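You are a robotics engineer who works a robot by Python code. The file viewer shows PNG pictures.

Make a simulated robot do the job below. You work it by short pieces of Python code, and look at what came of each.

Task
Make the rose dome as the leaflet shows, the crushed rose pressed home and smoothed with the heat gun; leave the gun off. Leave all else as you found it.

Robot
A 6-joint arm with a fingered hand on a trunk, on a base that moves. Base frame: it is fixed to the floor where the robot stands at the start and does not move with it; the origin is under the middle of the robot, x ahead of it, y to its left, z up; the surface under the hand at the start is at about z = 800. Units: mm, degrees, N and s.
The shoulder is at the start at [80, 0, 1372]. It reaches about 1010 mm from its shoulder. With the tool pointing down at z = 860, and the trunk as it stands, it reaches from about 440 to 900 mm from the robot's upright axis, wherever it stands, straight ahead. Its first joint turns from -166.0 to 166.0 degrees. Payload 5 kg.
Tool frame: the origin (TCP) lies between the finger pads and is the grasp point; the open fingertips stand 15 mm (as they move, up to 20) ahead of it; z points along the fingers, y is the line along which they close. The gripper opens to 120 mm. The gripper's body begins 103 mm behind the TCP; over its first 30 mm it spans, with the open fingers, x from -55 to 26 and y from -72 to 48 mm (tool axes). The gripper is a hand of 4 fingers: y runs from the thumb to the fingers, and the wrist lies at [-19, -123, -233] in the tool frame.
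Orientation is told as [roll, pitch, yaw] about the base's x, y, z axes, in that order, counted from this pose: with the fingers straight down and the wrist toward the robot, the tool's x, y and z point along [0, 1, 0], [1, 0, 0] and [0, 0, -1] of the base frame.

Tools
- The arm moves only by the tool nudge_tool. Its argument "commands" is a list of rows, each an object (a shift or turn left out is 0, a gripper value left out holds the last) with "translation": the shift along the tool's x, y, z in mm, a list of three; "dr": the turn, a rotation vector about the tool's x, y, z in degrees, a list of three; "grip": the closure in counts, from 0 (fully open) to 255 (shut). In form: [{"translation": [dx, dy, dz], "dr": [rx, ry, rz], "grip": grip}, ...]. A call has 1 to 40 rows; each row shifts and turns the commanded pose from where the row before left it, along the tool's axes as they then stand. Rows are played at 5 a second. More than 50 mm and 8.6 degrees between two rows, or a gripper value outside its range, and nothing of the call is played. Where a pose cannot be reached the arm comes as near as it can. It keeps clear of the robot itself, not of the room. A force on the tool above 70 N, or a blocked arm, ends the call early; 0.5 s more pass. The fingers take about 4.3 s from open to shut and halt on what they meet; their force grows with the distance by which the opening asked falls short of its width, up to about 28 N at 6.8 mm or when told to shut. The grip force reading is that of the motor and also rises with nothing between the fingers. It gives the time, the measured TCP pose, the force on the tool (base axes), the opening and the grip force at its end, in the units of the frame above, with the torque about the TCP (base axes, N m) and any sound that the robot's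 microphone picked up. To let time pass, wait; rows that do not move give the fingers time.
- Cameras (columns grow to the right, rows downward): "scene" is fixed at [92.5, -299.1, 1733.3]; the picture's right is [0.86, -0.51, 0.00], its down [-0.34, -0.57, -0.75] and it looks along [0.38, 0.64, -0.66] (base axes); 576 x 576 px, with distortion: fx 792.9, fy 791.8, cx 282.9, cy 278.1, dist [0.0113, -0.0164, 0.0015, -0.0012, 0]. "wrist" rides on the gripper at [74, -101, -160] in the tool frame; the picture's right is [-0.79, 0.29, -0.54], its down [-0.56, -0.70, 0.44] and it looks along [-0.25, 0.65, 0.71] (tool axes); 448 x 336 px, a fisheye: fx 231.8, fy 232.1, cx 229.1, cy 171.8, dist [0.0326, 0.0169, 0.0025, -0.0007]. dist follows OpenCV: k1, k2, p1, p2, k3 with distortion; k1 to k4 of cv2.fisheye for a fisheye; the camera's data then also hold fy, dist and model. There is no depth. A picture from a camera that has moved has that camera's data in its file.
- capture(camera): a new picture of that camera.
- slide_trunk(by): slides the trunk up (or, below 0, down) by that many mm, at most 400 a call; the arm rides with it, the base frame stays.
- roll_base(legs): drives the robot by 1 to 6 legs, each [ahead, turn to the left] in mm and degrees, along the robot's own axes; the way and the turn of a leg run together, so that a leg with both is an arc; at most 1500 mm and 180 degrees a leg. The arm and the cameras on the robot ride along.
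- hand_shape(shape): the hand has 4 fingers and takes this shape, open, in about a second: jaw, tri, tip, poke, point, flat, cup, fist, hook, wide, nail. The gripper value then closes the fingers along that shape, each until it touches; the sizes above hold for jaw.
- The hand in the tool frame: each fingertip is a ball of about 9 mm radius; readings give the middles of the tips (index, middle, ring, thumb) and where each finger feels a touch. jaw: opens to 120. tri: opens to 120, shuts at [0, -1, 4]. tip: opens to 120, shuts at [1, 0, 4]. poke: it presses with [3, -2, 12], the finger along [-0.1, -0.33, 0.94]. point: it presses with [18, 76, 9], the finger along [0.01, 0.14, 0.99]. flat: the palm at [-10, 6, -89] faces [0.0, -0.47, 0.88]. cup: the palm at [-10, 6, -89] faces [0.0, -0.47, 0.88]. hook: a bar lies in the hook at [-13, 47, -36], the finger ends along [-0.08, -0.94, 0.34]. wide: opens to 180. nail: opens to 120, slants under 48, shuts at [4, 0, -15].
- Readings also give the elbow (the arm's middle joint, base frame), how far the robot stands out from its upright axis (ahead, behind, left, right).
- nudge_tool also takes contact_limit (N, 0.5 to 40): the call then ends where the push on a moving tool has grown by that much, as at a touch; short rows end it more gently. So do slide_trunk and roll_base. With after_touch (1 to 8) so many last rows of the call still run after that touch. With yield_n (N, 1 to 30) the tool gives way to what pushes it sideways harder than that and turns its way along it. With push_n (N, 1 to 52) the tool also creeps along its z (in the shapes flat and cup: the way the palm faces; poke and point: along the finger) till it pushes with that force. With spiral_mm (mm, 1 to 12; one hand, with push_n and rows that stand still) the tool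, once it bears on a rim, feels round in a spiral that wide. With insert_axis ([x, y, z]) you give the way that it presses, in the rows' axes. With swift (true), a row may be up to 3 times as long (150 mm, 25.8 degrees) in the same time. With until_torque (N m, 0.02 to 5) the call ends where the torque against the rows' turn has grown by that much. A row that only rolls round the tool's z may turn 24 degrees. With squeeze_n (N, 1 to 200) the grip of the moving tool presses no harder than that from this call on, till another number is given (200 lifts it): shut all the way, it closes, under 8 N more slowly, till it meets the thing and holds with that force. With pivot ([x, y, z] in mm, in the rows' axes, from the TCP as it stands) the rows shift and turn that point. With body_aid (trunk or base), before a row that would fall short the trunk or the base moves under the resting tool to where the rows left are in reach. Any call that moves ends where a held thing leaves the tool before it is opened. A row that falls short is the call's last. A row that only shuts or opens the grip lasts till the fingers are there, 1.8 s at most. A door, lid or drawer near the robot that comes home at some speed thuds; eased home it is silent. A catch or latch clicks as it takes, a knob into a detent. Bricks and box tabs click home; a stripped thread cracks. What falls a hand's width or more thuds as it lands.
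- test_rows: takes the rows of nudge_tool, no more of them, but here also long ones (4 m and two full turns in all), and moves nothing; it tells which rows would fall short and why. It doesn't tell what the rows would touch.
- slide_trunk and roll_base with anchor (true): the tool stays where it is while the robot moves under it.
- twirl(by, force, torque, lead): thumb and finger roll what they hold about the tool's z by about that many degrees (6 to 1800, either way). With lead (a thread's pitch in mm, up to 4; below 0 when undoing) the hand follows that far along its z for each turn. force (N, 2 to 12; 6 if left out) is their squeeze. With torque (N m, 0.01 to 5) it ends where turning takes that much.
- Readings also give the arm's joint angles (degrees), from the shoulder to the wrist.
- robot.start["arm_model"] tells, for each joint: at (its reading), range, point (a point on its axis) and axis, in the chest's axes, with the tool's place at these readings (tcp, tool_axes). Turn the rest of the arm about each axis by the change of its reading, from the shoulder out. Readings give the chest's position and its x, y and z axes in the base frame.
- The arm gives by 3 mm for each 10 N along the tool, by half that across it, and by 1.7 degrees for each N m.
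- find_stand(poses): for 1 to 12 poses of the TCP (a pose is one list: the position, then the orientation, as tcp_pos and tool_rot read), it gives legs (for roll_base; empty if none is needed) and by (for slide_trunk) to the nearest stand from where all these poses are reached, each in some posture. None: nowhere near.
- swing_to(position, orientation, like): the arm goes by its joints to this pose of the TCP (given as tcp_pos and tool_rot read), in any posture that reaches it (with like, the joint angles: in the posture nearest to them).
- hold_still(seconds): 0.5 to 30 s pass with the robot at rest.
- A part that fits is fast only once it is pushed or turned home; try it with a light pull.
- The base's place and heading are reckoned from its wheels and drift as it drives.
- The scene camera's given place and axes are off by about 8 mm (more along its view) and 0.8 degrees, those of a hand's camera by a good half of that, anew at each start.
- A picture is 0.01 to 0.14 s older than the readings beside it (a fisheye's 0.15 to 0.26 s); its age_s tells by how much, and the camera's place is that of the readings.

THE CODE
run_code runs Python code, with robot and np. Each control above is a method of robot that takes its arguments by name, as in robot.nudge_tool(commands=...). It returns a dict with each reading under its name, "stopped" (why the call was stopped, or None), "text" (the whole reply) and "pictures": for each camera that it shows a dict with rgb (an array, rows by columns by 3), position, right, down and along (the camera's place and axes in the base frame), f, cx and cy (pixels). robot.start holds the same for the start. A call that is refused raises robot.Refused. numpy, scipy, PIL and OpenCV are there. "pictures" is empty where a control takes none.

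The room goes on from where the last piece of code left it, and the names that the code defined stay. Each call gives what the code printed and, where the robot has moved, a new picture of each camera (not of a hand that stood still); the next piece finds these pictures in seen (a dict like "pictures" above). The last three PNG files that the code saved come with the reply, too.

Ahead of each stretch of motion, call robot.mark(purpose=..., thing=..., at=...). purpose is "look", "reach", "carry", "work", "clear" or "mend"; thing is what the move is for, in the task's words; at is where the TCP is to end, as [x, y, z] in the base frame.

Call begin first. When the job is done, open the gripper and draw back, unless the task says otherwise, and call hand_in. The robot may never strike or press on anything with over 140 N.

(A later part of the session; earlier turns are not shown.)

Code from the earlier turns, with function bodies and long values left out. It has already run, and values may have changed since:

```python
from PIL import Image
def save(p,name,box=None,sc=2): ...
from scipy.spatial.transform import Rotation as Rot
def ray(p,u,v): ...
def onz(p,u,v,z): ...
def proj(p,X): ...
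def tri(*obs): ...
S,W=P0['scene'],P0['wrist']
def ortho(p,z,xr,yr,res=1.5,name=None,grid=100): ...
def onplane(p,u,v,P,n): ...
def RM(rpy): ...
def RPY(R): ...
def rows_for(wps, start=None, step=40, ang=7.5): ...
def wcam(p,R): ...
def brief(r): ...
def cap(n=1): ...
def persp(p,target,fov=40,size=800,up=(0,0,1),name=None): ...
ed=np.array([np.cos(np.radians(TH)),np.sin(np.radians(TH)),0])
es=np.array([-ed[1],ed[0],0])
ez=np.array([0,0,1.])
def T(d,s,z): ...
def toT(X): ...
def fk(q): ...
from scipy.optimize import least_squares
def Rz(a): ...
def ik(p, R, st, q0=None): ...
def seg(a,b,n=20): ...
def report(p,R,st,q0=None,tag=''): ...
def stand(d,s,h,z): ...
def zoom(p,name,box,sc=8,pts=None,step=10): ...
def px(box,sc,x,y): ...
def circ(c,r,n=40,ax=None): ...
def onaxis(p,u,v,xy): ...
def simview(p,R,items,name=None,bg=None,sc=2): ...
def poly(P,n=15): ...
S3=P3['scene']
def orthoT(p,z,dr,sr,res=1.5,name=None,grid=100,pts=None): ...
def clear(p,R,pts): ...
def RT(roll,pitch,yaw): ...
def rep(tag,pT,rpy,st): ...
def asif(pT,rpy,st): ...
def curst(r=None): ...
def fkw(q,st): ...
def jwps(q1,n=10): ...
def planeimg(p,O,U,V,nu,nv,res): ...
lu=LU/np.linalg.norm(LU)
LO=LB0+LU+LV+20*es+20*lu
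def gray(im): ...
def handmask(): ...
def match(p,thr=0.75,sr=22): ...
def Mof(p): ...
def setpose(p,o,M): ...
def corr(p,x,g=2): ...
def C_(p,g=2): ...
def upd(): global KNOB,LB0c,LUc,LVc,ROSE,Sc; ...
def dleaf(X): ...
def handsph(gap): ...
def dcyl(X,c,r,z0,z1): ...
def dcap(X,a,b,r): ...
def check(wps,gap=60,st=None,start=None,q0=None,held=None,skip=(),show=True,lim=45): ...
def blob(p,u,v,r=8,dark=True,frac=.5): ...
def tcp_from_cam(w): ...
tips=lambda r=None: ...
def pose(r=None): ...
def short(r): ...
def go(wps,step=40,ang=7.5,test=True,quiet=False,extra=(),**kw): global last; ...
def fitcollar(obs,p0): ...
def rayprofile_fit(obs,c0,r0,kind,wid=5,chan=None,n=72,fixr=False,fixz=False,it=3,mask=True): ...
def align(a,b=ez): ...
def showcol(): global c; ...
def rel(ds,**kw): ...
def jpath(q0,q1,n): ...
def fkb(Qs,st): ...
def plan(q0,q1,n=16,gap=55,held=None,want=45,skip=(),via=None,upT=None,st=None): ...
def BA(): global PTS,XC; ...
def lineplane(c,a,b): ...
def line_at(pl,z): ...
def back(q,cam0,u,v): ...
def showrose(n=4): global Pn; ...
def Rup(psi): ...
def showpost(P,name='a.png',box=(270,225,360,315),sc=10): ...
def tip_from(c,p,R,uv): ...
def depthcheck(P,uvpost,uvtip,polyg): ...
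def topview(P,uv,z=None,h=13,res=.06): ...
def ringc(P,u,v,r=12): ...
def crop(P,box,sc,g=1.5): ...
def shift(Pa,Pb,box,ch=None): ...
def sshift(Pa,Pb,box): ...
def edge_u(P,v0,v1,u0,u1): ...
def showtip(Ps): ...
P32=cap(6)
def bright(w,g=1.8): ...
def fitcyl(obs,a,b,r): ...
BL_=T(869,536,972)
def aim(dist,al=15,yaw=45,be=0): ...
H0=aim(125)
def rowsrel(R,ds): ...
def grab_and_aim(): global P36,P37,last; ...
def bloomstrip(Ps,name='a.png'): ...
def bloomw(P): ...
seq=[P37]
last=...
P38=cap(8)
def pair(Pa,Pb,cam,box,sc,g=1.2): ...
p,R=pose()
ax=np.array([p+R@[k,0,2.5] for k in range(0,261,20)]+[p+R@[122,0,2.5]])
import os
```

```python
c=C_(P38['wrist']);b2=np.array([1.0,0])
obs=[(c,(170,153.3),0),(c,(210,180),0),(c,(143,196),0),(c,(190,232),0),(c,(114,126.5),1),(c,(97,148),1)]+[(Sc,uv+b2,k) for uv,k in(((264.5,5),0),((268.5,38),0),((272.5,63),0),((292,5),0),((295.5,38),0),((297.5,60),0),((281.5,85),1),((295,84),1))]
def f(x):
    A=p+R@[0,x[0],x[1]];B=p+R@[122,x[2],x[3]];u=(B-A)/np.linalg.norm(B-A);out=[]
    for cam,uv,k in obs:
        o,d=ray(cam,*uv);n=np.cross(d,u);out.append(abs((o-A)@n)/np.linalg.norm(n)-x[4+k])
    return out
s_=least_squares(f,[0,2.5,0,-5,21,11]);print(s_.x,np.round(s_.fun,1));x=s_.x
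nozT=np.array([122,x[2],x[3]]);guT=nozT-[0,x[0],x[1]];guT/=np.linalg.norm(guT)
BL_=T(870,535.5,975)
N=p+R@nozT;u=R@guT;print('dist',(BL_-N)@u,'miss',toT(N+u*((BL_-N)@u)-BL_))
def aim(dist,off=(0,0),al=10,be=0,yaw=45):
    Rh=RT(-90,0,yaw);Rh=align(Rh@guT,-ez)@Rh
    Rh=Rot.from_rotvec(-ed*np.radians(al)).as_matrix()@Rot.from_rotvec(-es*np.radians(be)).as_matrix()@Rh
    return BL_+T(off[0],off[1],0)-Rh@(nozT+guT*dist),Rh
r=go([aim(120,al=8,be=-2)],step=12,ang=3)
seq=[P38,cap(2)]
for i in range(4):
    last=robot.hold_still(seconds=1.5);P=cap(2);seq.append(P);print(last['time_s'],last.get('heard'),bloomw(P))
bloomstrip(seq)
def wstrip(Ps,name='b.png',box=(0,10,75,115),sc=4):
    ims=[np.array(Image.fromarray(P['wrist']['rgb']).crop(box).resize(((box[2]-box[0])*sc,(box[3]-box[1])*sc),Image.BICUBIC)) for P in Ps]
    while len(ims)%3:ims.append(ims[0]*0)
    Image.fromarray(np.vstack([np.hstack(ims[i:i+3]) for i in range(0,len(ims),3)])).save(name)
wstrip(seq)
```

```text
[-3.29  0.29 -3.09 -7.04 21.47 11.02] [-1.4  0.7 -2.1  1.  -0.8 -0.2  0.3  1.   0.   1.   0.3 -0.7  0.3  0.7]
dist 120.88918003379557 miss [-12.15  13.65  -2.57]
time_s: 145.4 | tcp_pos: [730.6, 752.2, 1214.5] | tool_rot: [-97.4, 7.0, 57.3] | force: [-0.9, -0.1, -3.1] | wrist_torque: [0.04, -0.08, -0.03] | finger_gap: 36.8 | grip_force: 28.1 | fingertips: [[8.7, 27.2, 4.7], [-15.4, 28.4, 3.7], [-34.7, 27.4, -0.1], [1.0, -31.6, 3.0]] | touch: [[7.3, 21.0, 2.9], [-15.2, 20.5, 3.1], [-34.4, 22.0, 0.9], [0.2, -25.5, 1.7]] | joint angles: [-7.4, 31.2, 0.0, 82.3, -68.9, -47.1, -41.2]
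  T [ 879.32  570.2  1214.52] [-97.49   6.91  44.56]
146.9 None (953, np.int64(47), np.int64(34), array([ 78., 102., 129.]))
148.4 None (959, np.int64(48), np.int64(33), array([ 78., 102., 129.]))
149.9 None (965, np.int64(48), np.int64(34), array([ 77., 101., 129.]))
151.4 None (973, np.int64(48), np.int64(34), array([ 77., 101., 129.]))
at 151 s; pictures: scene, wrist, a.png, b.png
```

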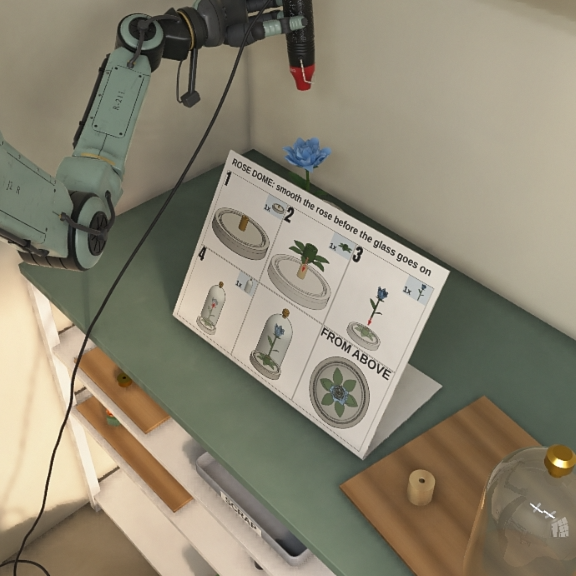

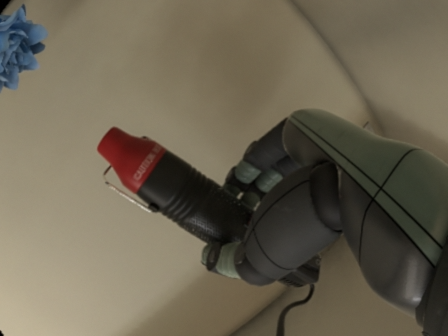

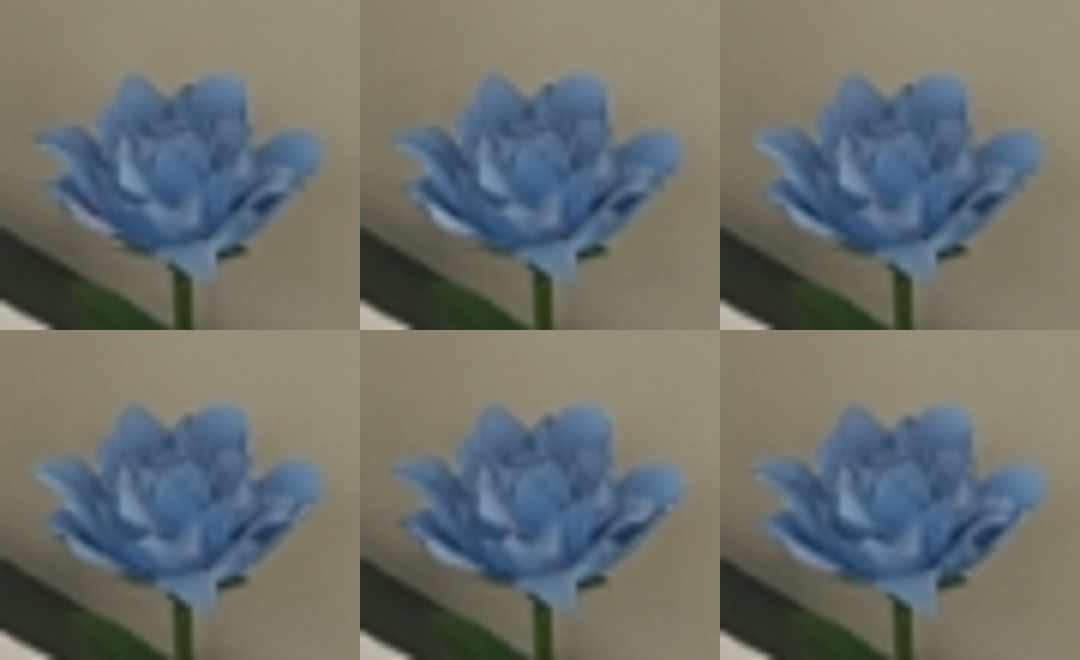

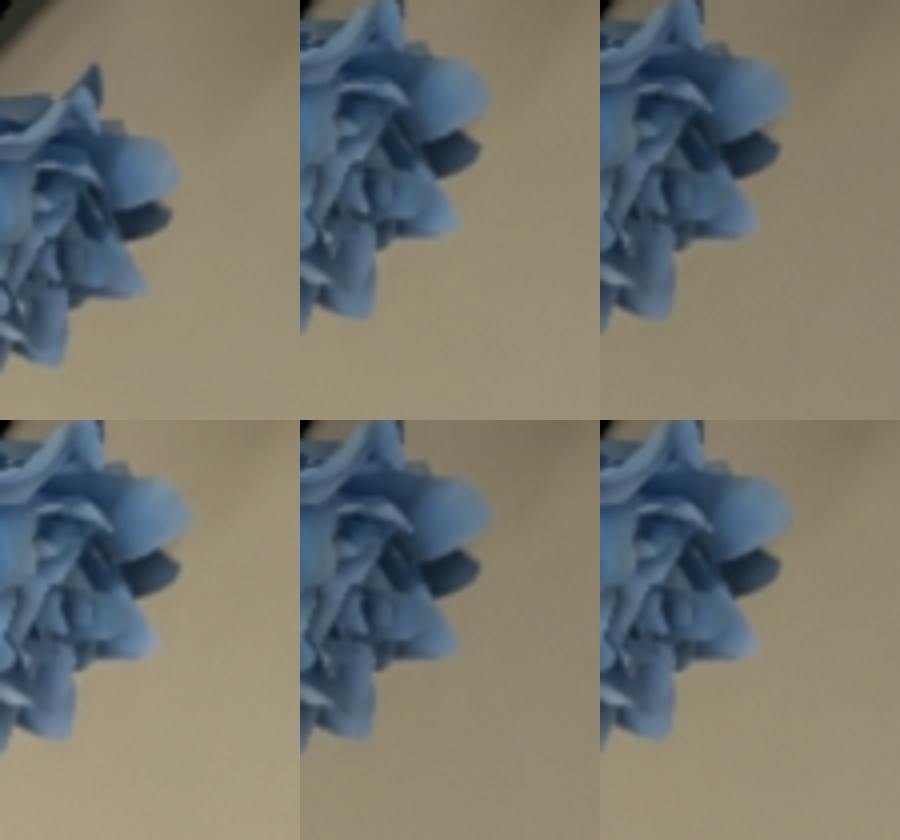

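```python
P39=cap(10)
box=(277,128,337,178)
d=np.clip((P39['scene']['rgb'].astype(float)-P32['scene']['rgb'])*4+128,0,255).astype(np.uint8)
d2=np.clip((P39['scene']['rgb'].astype(float)-P38['scene']['rgb'])*4+128,0,255).astype(np.uint8)
Image.fromarray(np.vstack([pair(P32,P39,'scene',box,10),pair({'scene':{'rgb':d}},{'scene':{'rgb':d2}},'scene',box,10,1)])).save('a.png')
Image.fromarray(pair(seq[1],P39,'wrist',(0,0,55,100),9)).save('b.png')
im,_=planeimg(C_(W),LO-290*es-205*lu,-es,-lu,800,700,0.17);im2,_=planeimg(S3,LO-290*es-205*lu,-es,-lu,800,700,0.17);Image.fromarray(np.hstack([im,im2])).save('c.png')
```

```text
at 151 s; pictures: a.png, b.png, c.png
```

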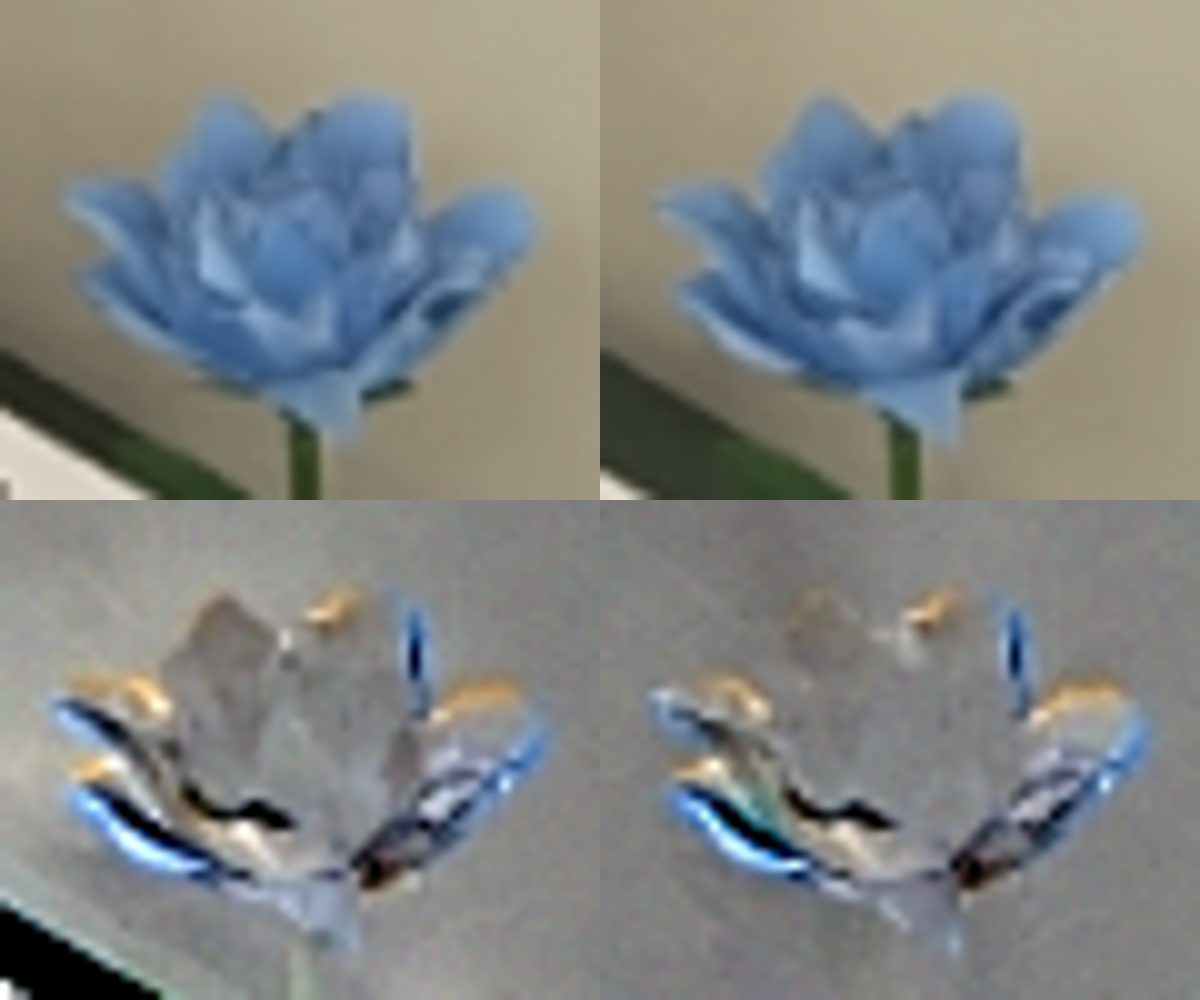

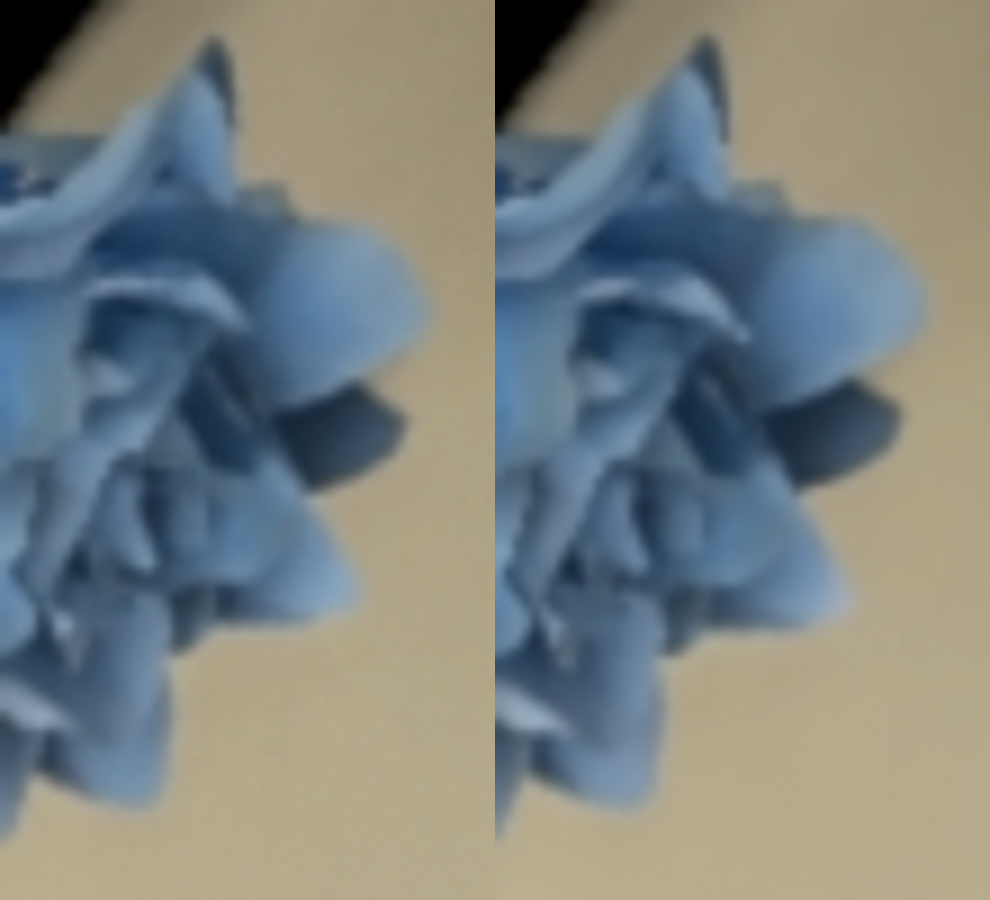

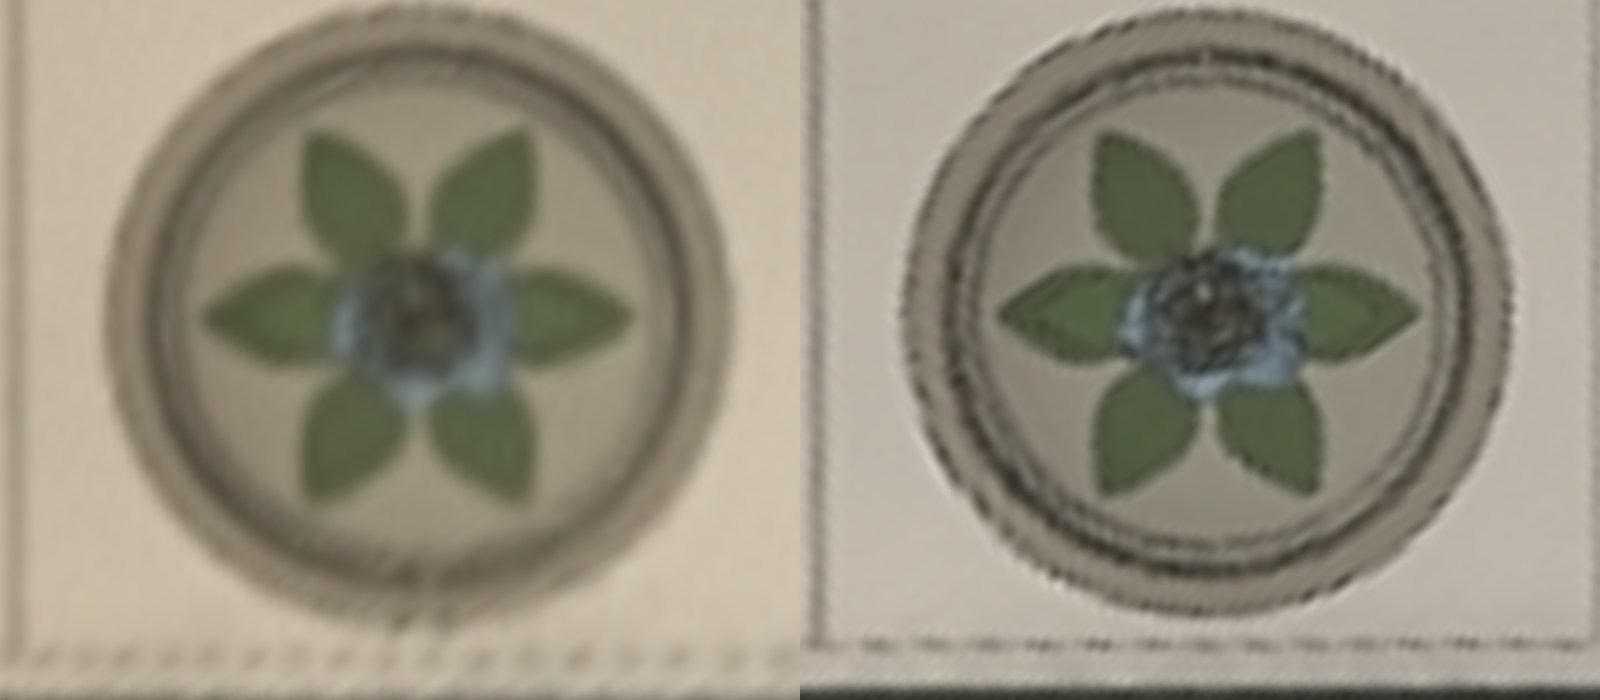

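```python
PB=dict(LU=(281,143,295,152),LL=(282,154,297,167),TR=(308,135,322,146),R=(320,144,335,154),RL=(317,155,330,166),F=(303,165,316,176),TL=(294,135,305,143))
def sil(P):
    im=P['scene']['rgb'].astype(float);b=(im[...,2]-im[...,0])/(im.sum(2)+1);return np.clip((b+0.05)/0.17,0,1)
def radial(P,c0=(307,166)):
    s=sil(P);out={}
    for k,b in dict(LU=(275,140,295,154),LL=(275,154,298,175),TR=(308,130,323,145),R=(322,140,342,156),RL=(317,156,340,175),F=(300,167,318,180),TL=(290,130,306,143)).items():
        w=s[b[1]:b[3],b[0]:b[2]];w=np.where(w>.25,w,0);y,x=np.mgrid[b[1]:b[3],b[0]:b[2]];out[k]=(round(w.sum()),round((w*x).sum()/w.sum(),1),round((w*y).sum()/w.sum(),1))
    return ' '.join('%s %d %.1f %.1f |'%(k,*v) for k,v in out.items())
for P in [P32]+seq:print(radial(P))
r=go([aim(105,al=8,be=-2)],step=12,ang=3,quiet=True)
seq2=[cap(4)];print(last['time_s'],radial(seq2[0]))
for i in range(5):
    last=robot.hold_still(seconds=1.5);P=cap(4);seq2.append(P);print(last['time_s'],last.get('heard'),radial(P),bloomw(P)[3])
    if np.abs(bloomw(P)[3]-bloomw(P39)[3]).max()>6:print('colour changed');break
bloomstrip(seq2);wstrip(seq2)
```

```text
LU 79 289.9 148.9 | LL 102 292.2 157.9 | TR 70 312.7 141.1 | R 68 325.4 150.8 | RL 55 319.9 159.1 | F 35 308.5 168.3 | TL 37 299.8 140.5 |
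LU 76 289.9 149.0 | LL 98 292.3 157.9 | TR 69 312.8 141.1 | R 68 325.4 150.8 | RL 55 320.0 159.0 | F 36 308.5 168.3 | TL 36 299.7 140.5 |
LU 77 289.7 149.1 | LL 108 292.1 158.2 | TR 70 312.8 141.1 | R 68 325.5 150.8 | RL 55 320.0 159.0 | F 36 308.4 168.3 | TL 36 299.7 140.5 |
LU 76 289.6 149.2 | LL 109 292.1 158.2 | TR 70 312.8 141.1 | R 67 325.4 150.8 | RL 55 320.0 159.0 | F 36 308.4 168.3 | TL 35 299.7 140.5 |
LU 76 289.6 149.2 | LL 111 292.1 158.3 | TR 70 312.9 141.1 | R 69 325.5 150.9 | RL 56 320.1 159.0 | F 36 308.4 168.3 | TL 36 299.8 140.5 |
LU 75 289.6 149.2 | LL 115 292.0 158.4 | TR 71 313.0 141.2 | R 67 325.7 151.1 | RL 58 320.2 159.1 | F 37 308.4 168.4 | TL 35 299.8 140.5 |
LU 75 289.6 149.2 | LL 118 292.0 158.6 | TR 72 313.2 141.2 | R 69 325.8 151.2 | RL 61 320.3 159.1 | F 38 308.3 168.5 | TL 34 299.8 140.6 |
152.3 LU 75 289.6 149.2 | LL 119 292.0 158.6 | TR 72 313.3 141.2 | R 69 325.9 151.3 | RL 61 320.4 159.1 | F 40 308.3 168.5 | TL 34 299.8 140.6 |
153.9 None LU 76 289.6 149.2 | LL 121 291.9 158.7 | TR 73 313.5 141.3 | R 70 326.0 151.4 | RL 65 320.5 159.2 | F 41 308.4 168.6 | TL 33 299.8 140.6 | [ 77. 101. 129.]
155.4 None LU 76 289.6 149.2 | LL 124 291.9 158.8 | TR 74 313.7 141.3 | R 69 326.2 151.7 | RL 70 320.7 159.3 | F 43 308.5 168.6 | TL 33 299.8 140.6 | [ 76. 101. 129.]
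156.9 None LU 76 289.6 149.2 | LL 126 291.9 158.9 | TR 74 313.9 141.4 | R 69 326.4 151.8 | RL 74 320.9 159.3 | F 45 308.6 168.6 | TL 33 299.8 140.6 | [ 77. 101. 129.]
158.4 None LU 76 289.6 149.2 | LL 127 291.9 159.0 | TR 74 314.1 141.4 | R 70 326.6 151.9 | RL 76 320.9 159.4 | F 47 308.6 168.7 | TL 31 299.9 140.6 | [ 76. 101. 129.]
159.9 None LU 76 289.6 149.2 | LL 128 291.9 159.0 | TR 73 314.3 141.6 | R 70 326.7 152.0 | RL 78 321.1 159.3 | F 50 308.6 168.8 | TL 31 299.9 140.7 | [ 76. 101. 129.]
at 160 s; pictures: scene, wrist, a.png, b.png
```

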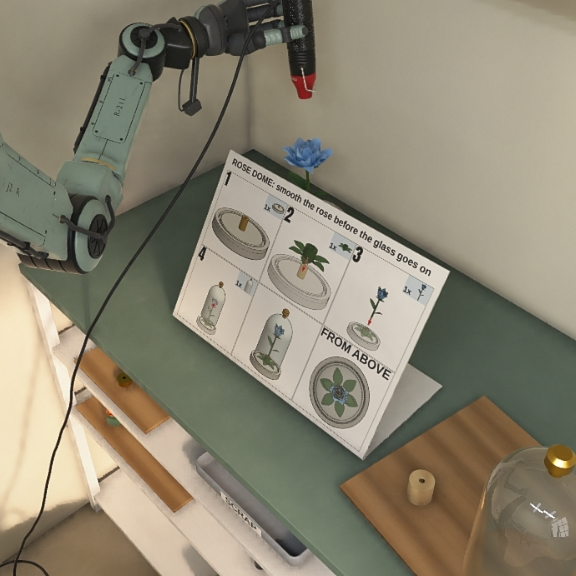

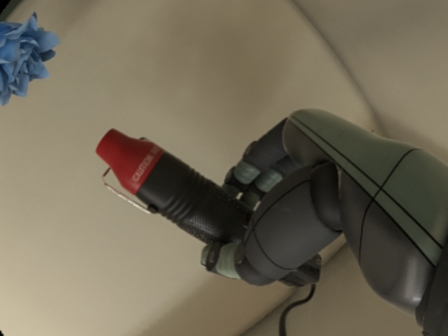

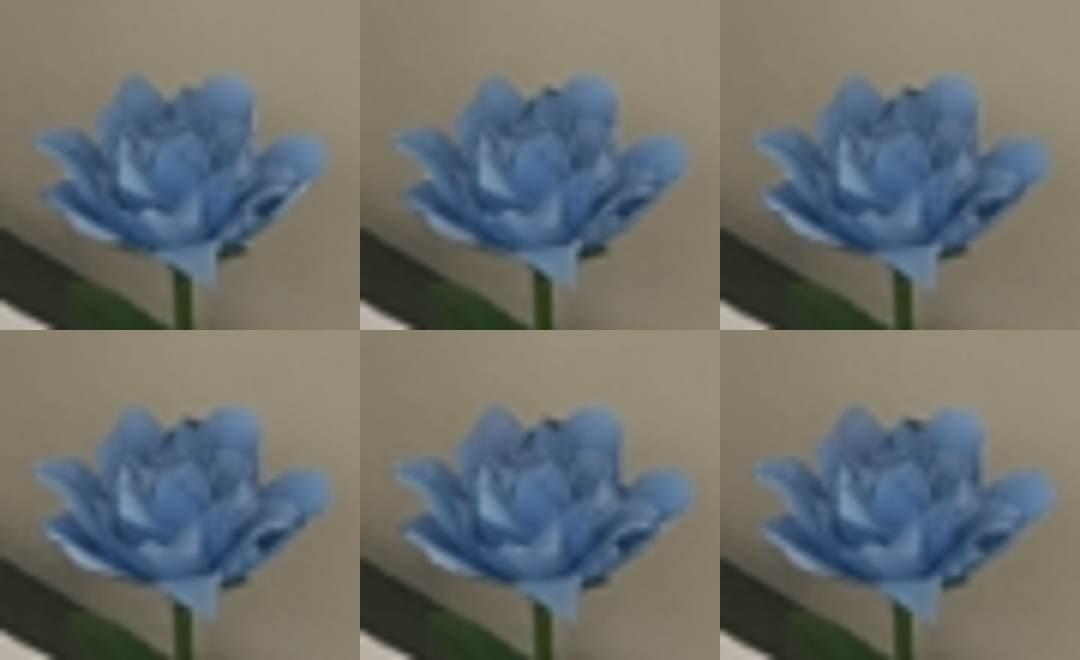

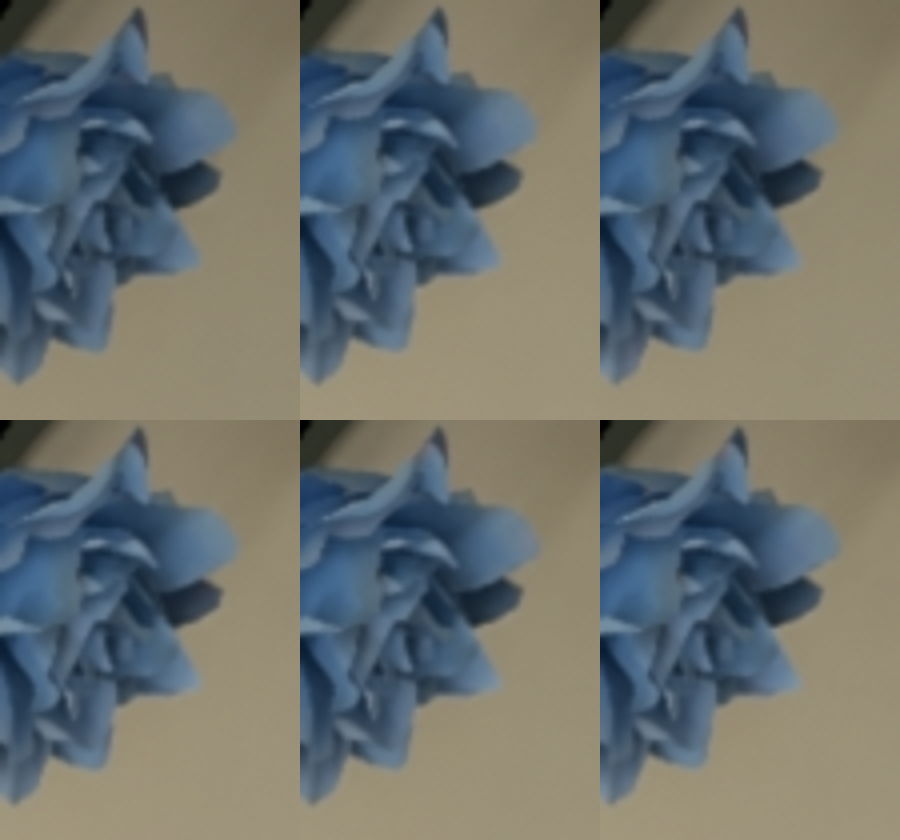

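```python
def diffs(Ps,name='c.png'):
    rows=[]
    for cam,box,sc in(('scene',(277,125,337,180),5),('wrist',(0,5,75,115),4)):
        ims=[]
        for a,b in zip(Ps[:-1],Ps[1:]):
            A=a[cam]['rgb'].astype(float);B=b[cam]['rgb'].astype(float);g=np.median(A[box[1]:box[3],box[0]:box[2]]/np.maximum(1,B[box[1]:box[3],box[0]:box[2]]),axis=(0,1))
            d=np.clip((B*g-A)*5+128,0,255).astype(np.uint8);ims.append(np.array(Image.fromarray(d).crop(box).resize(((box[2]-box[0])*sc,(box[3]-box[1])*sc),Image.BICUBIC)))
        rows.append(np.hstack(ims))
    Image.fromarray(np.vstack(rows)).save(name)
def heat(n,sec,first):
    global last
    s=[first]
    for i in range(n):
        last=robot.hold_still(seconds=sec);P=cap(6);s.append(P);print(last['time_s'],last.get('heard'),radial(P),bloomw(P)[3])
        if np.abs(bloomw(P)[3]-bloomw(P39)[3]).max()>5:print('colour changed');break
    bloomstrip(s);wstrip(s);diffs(s);return s
seq3=heat(4,2.5,seq2[-1])
```

```text
162.4 None LU 75 289.5 149.2 | LL 131 291.9 159.2 | TR 73 314.4 141.6 | R 68 326.7 152.1 | RL 80 321.1 159.4 | F 52 308.6 168.8 | TL 32 299.9 140.7 | [ 77. 101. 129.]
164.9 None LU 75 289.5 149.2 | LL 132 291.8 159.2 | TR 73 314.4 141.6 | R 68 326.7 152.1 | RL 79 321.1 159.4 | F 56 308.7 169.0 | TL 32 299.8 140.7 | [ 77. 102. 130.]
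167.4 None LU 76 289.5 149.2 | LL 132 291.8 159.2 | TR 73 314.4 141.6 | R 68 326.8 152.1 | RL 81 321.1 159.5 | F 58 308.8 169.0 | TL 32 299.9 140.7 | [ 77. 102. 130.]
169.9 None LU 75 289.5 149.2 | LL 132 291.8 159.2 | TR 73 314.4 141.6 | R 68 326.7 152.1 | RL 83 321.1 159.5 | F 61 308.9 169.2 | TL 31 299.9 140.7 | [ 77. 102. 130.]
at 170 s; pictures: scene, wrist, a.png, b.png, c.png
```

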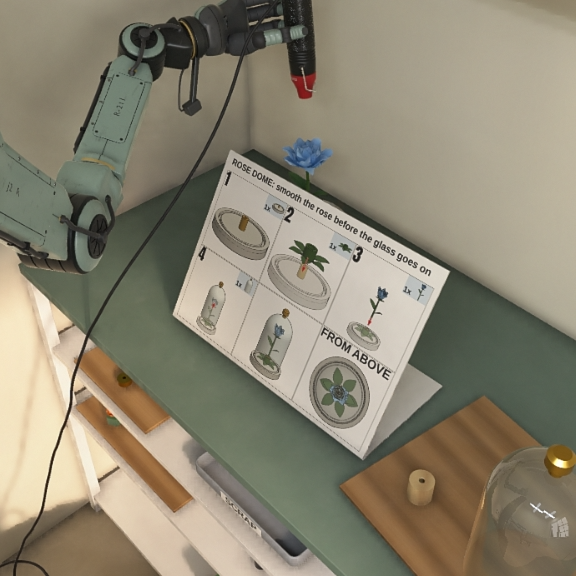

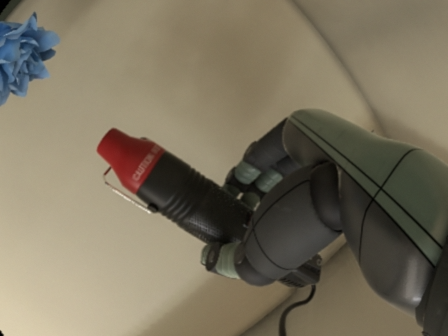

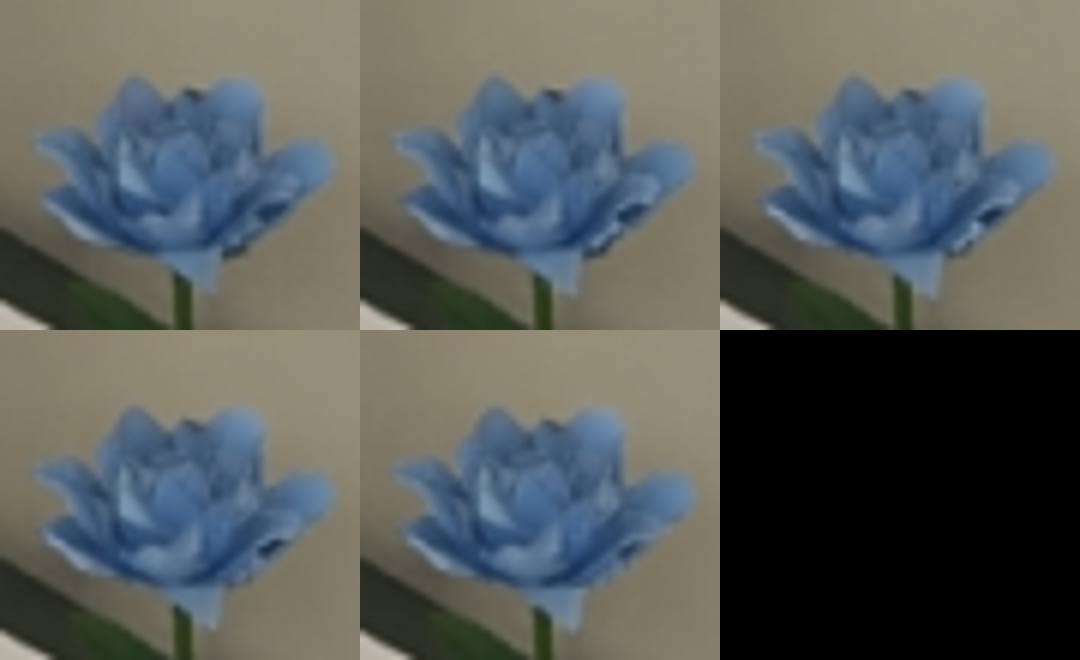

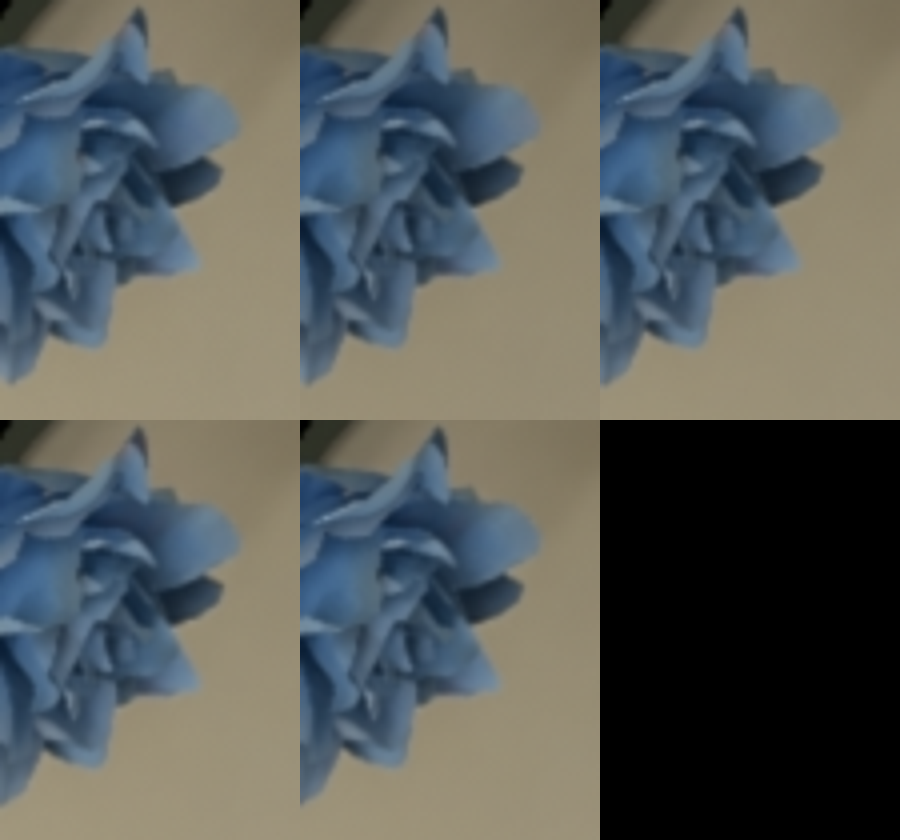

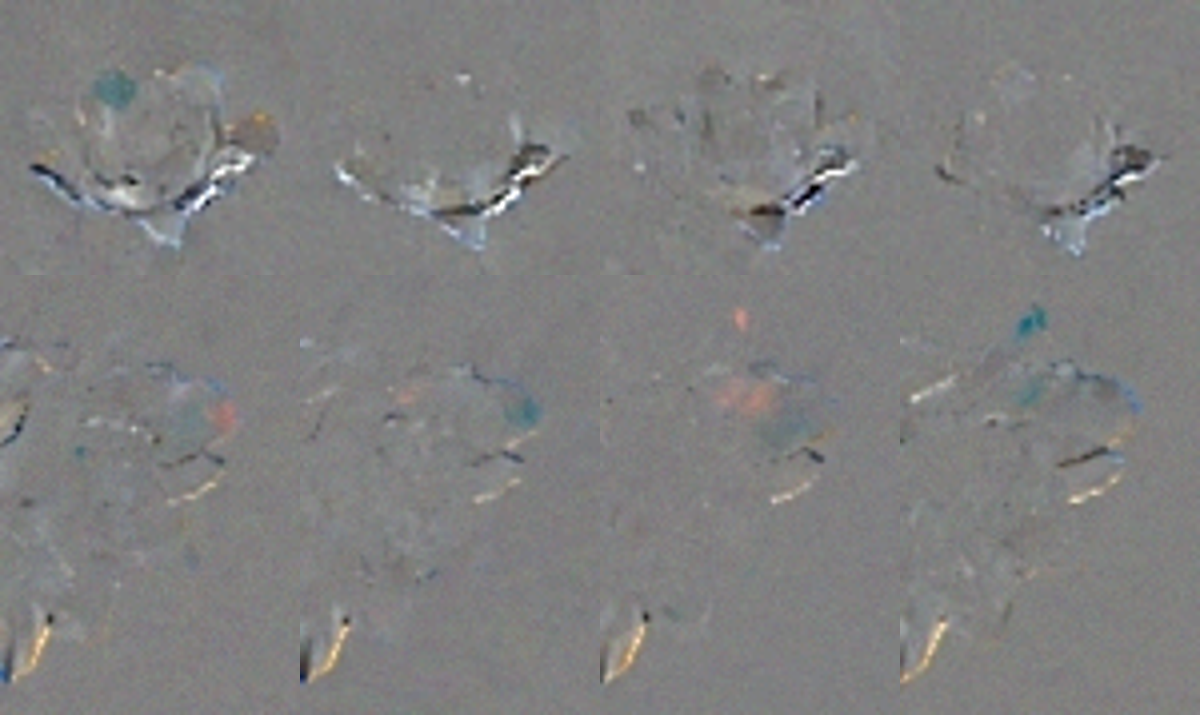

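```python
seq4=heat(4,3.0,seq3[-1])
```

```text
172.9 None LU 75 289.5 149.2 | LL 132 291.8 159.2 | TR 73 314.4 141.6 | R 68 326.7 152.1 | RL 82 321.1 159.6 | F 62 308.9 169.2 | TL 31 300.0 140.7 | [ 77. 102. 130.]
175.9 None LU 75 289.5 149.2 | LL 132 291.9 159.2 | TR 73 314.4 141.6 | R 68 326.7 152.1 | RL 82 321.1 159.6 | F 62 309.0 169.2 | TL 31 299.9 140.7 | [ 77. 102. 130.]
178.9 None LU 76 289.5 149.2 | LL 132 291.8 159.2 | TR 73 314.4 141.6 | R 68 326.7 152.1 | RL 82 321.1 159.6 | F 62 308.9 169.2 | TL 31 300.0 140.7 | [ 77. 101. 130.]
181.9 None LU 76 289.5 149.2 | LL 132 291.8 159.2 | TR 73 314.4 141.6 | R 68 326.8 152.1 | RL 82 321.1 159.6 | F 62 309.0 169.2 | TL 31 299.9 140.7 | [ 77. 101. 130.]
at 182 s; pictures: scene, wrist, a.png, b.png, c.png
```

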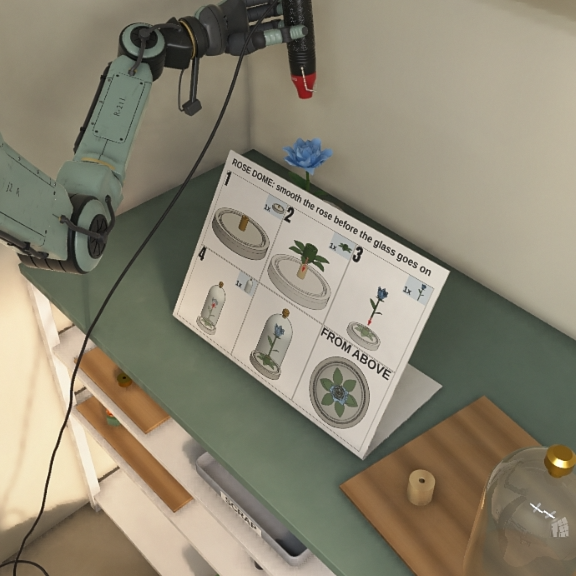

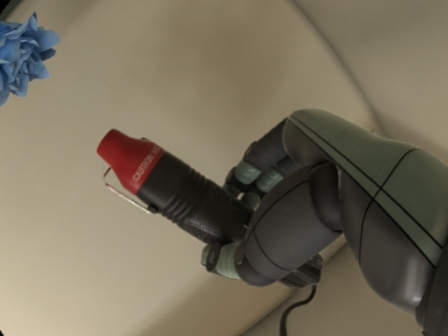

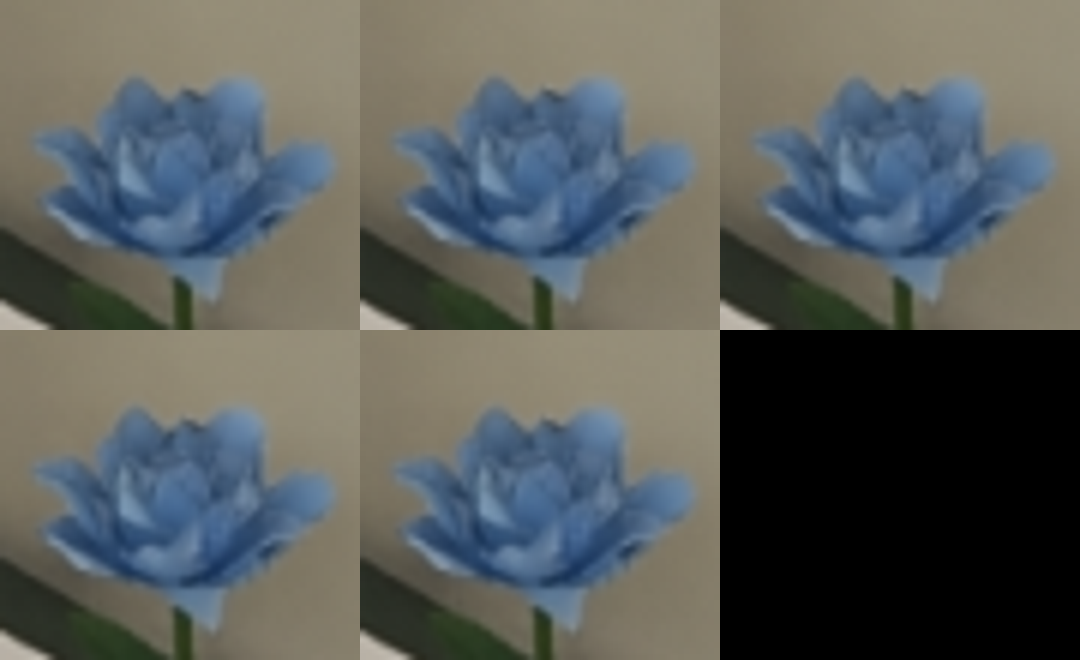

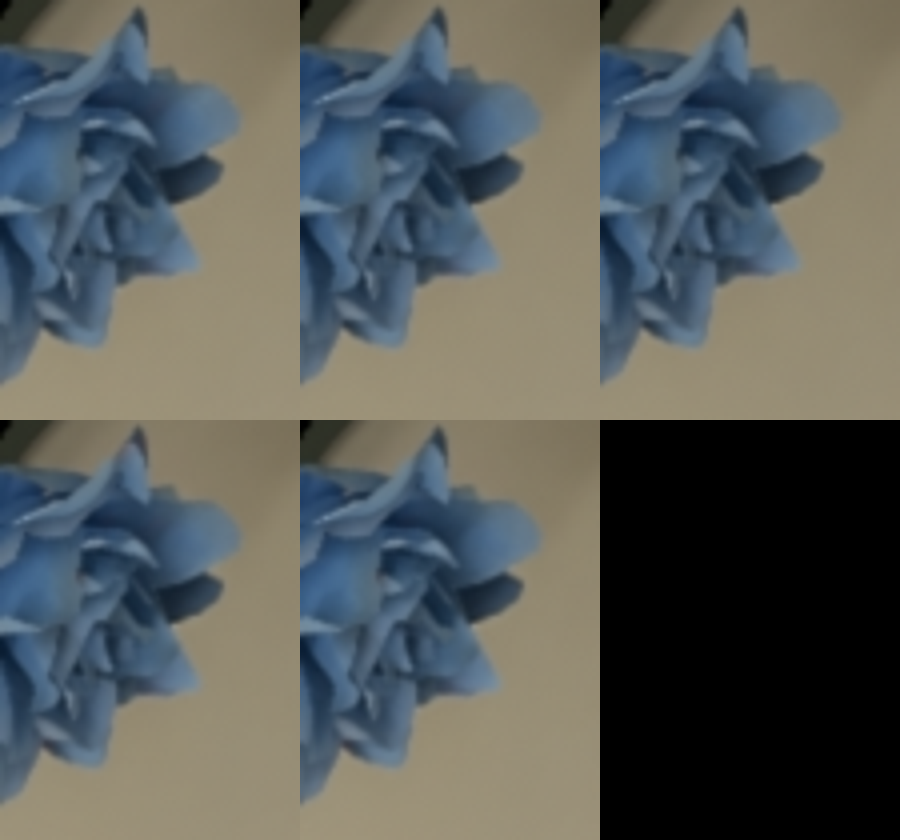

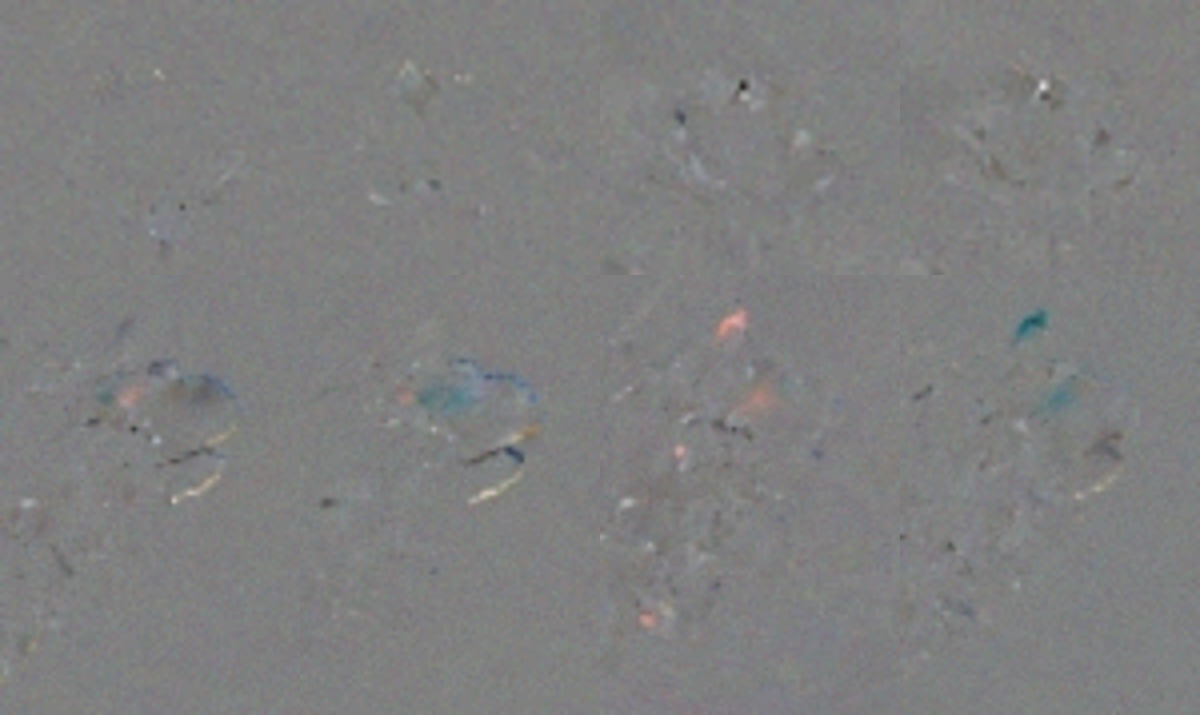

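```python
def dwell(ang,n=2,sec=2.0,rad=20,dist=113):
    go([aim(dist,(rad*np.cos(np.radians(ang)),rad*np.sin(np.radians(ang))),al=8,be=-2)],step=10,ang=3,quiet=True,extra=[{},{}])
    return heat(n,sec,cap(6))
seq5=dwell(10,3)
```

```text
185.2 None LU 75 289.5 149.2 | LL 132 291.8 159.2 | TR 73 314.4 141.6 | R 68 326.8 152.1 | RL 83 321.1 159.5 | F 62 309.0 169.2 | TL 30 299.9 140.8 | [ 76. 101. 129.]
187.2 None LU 75 289.5 149.2 | LL 132 291.8 159.2 | TR 73 314.5 141.6 | R 68 326.8 152.1 | RL 83 321.1 159.5 | F 62 309.0 169.2 | TL 30 299.9 140.8 | [ 76. 101. 129.]
189.2 None LU 75 289.5 149.2 | LL 132 291.8 159.2 | TR 73 314.4 141.6 | R 68 326.8 152.1 | RL 83 321.1 159.5 | F 62 309.0 169.2 | TL 30 299.9 140.8 | [ 76. 101. 129.]
at 189 s; pictures: scene, wrist, a.png, b.png, c.png
```

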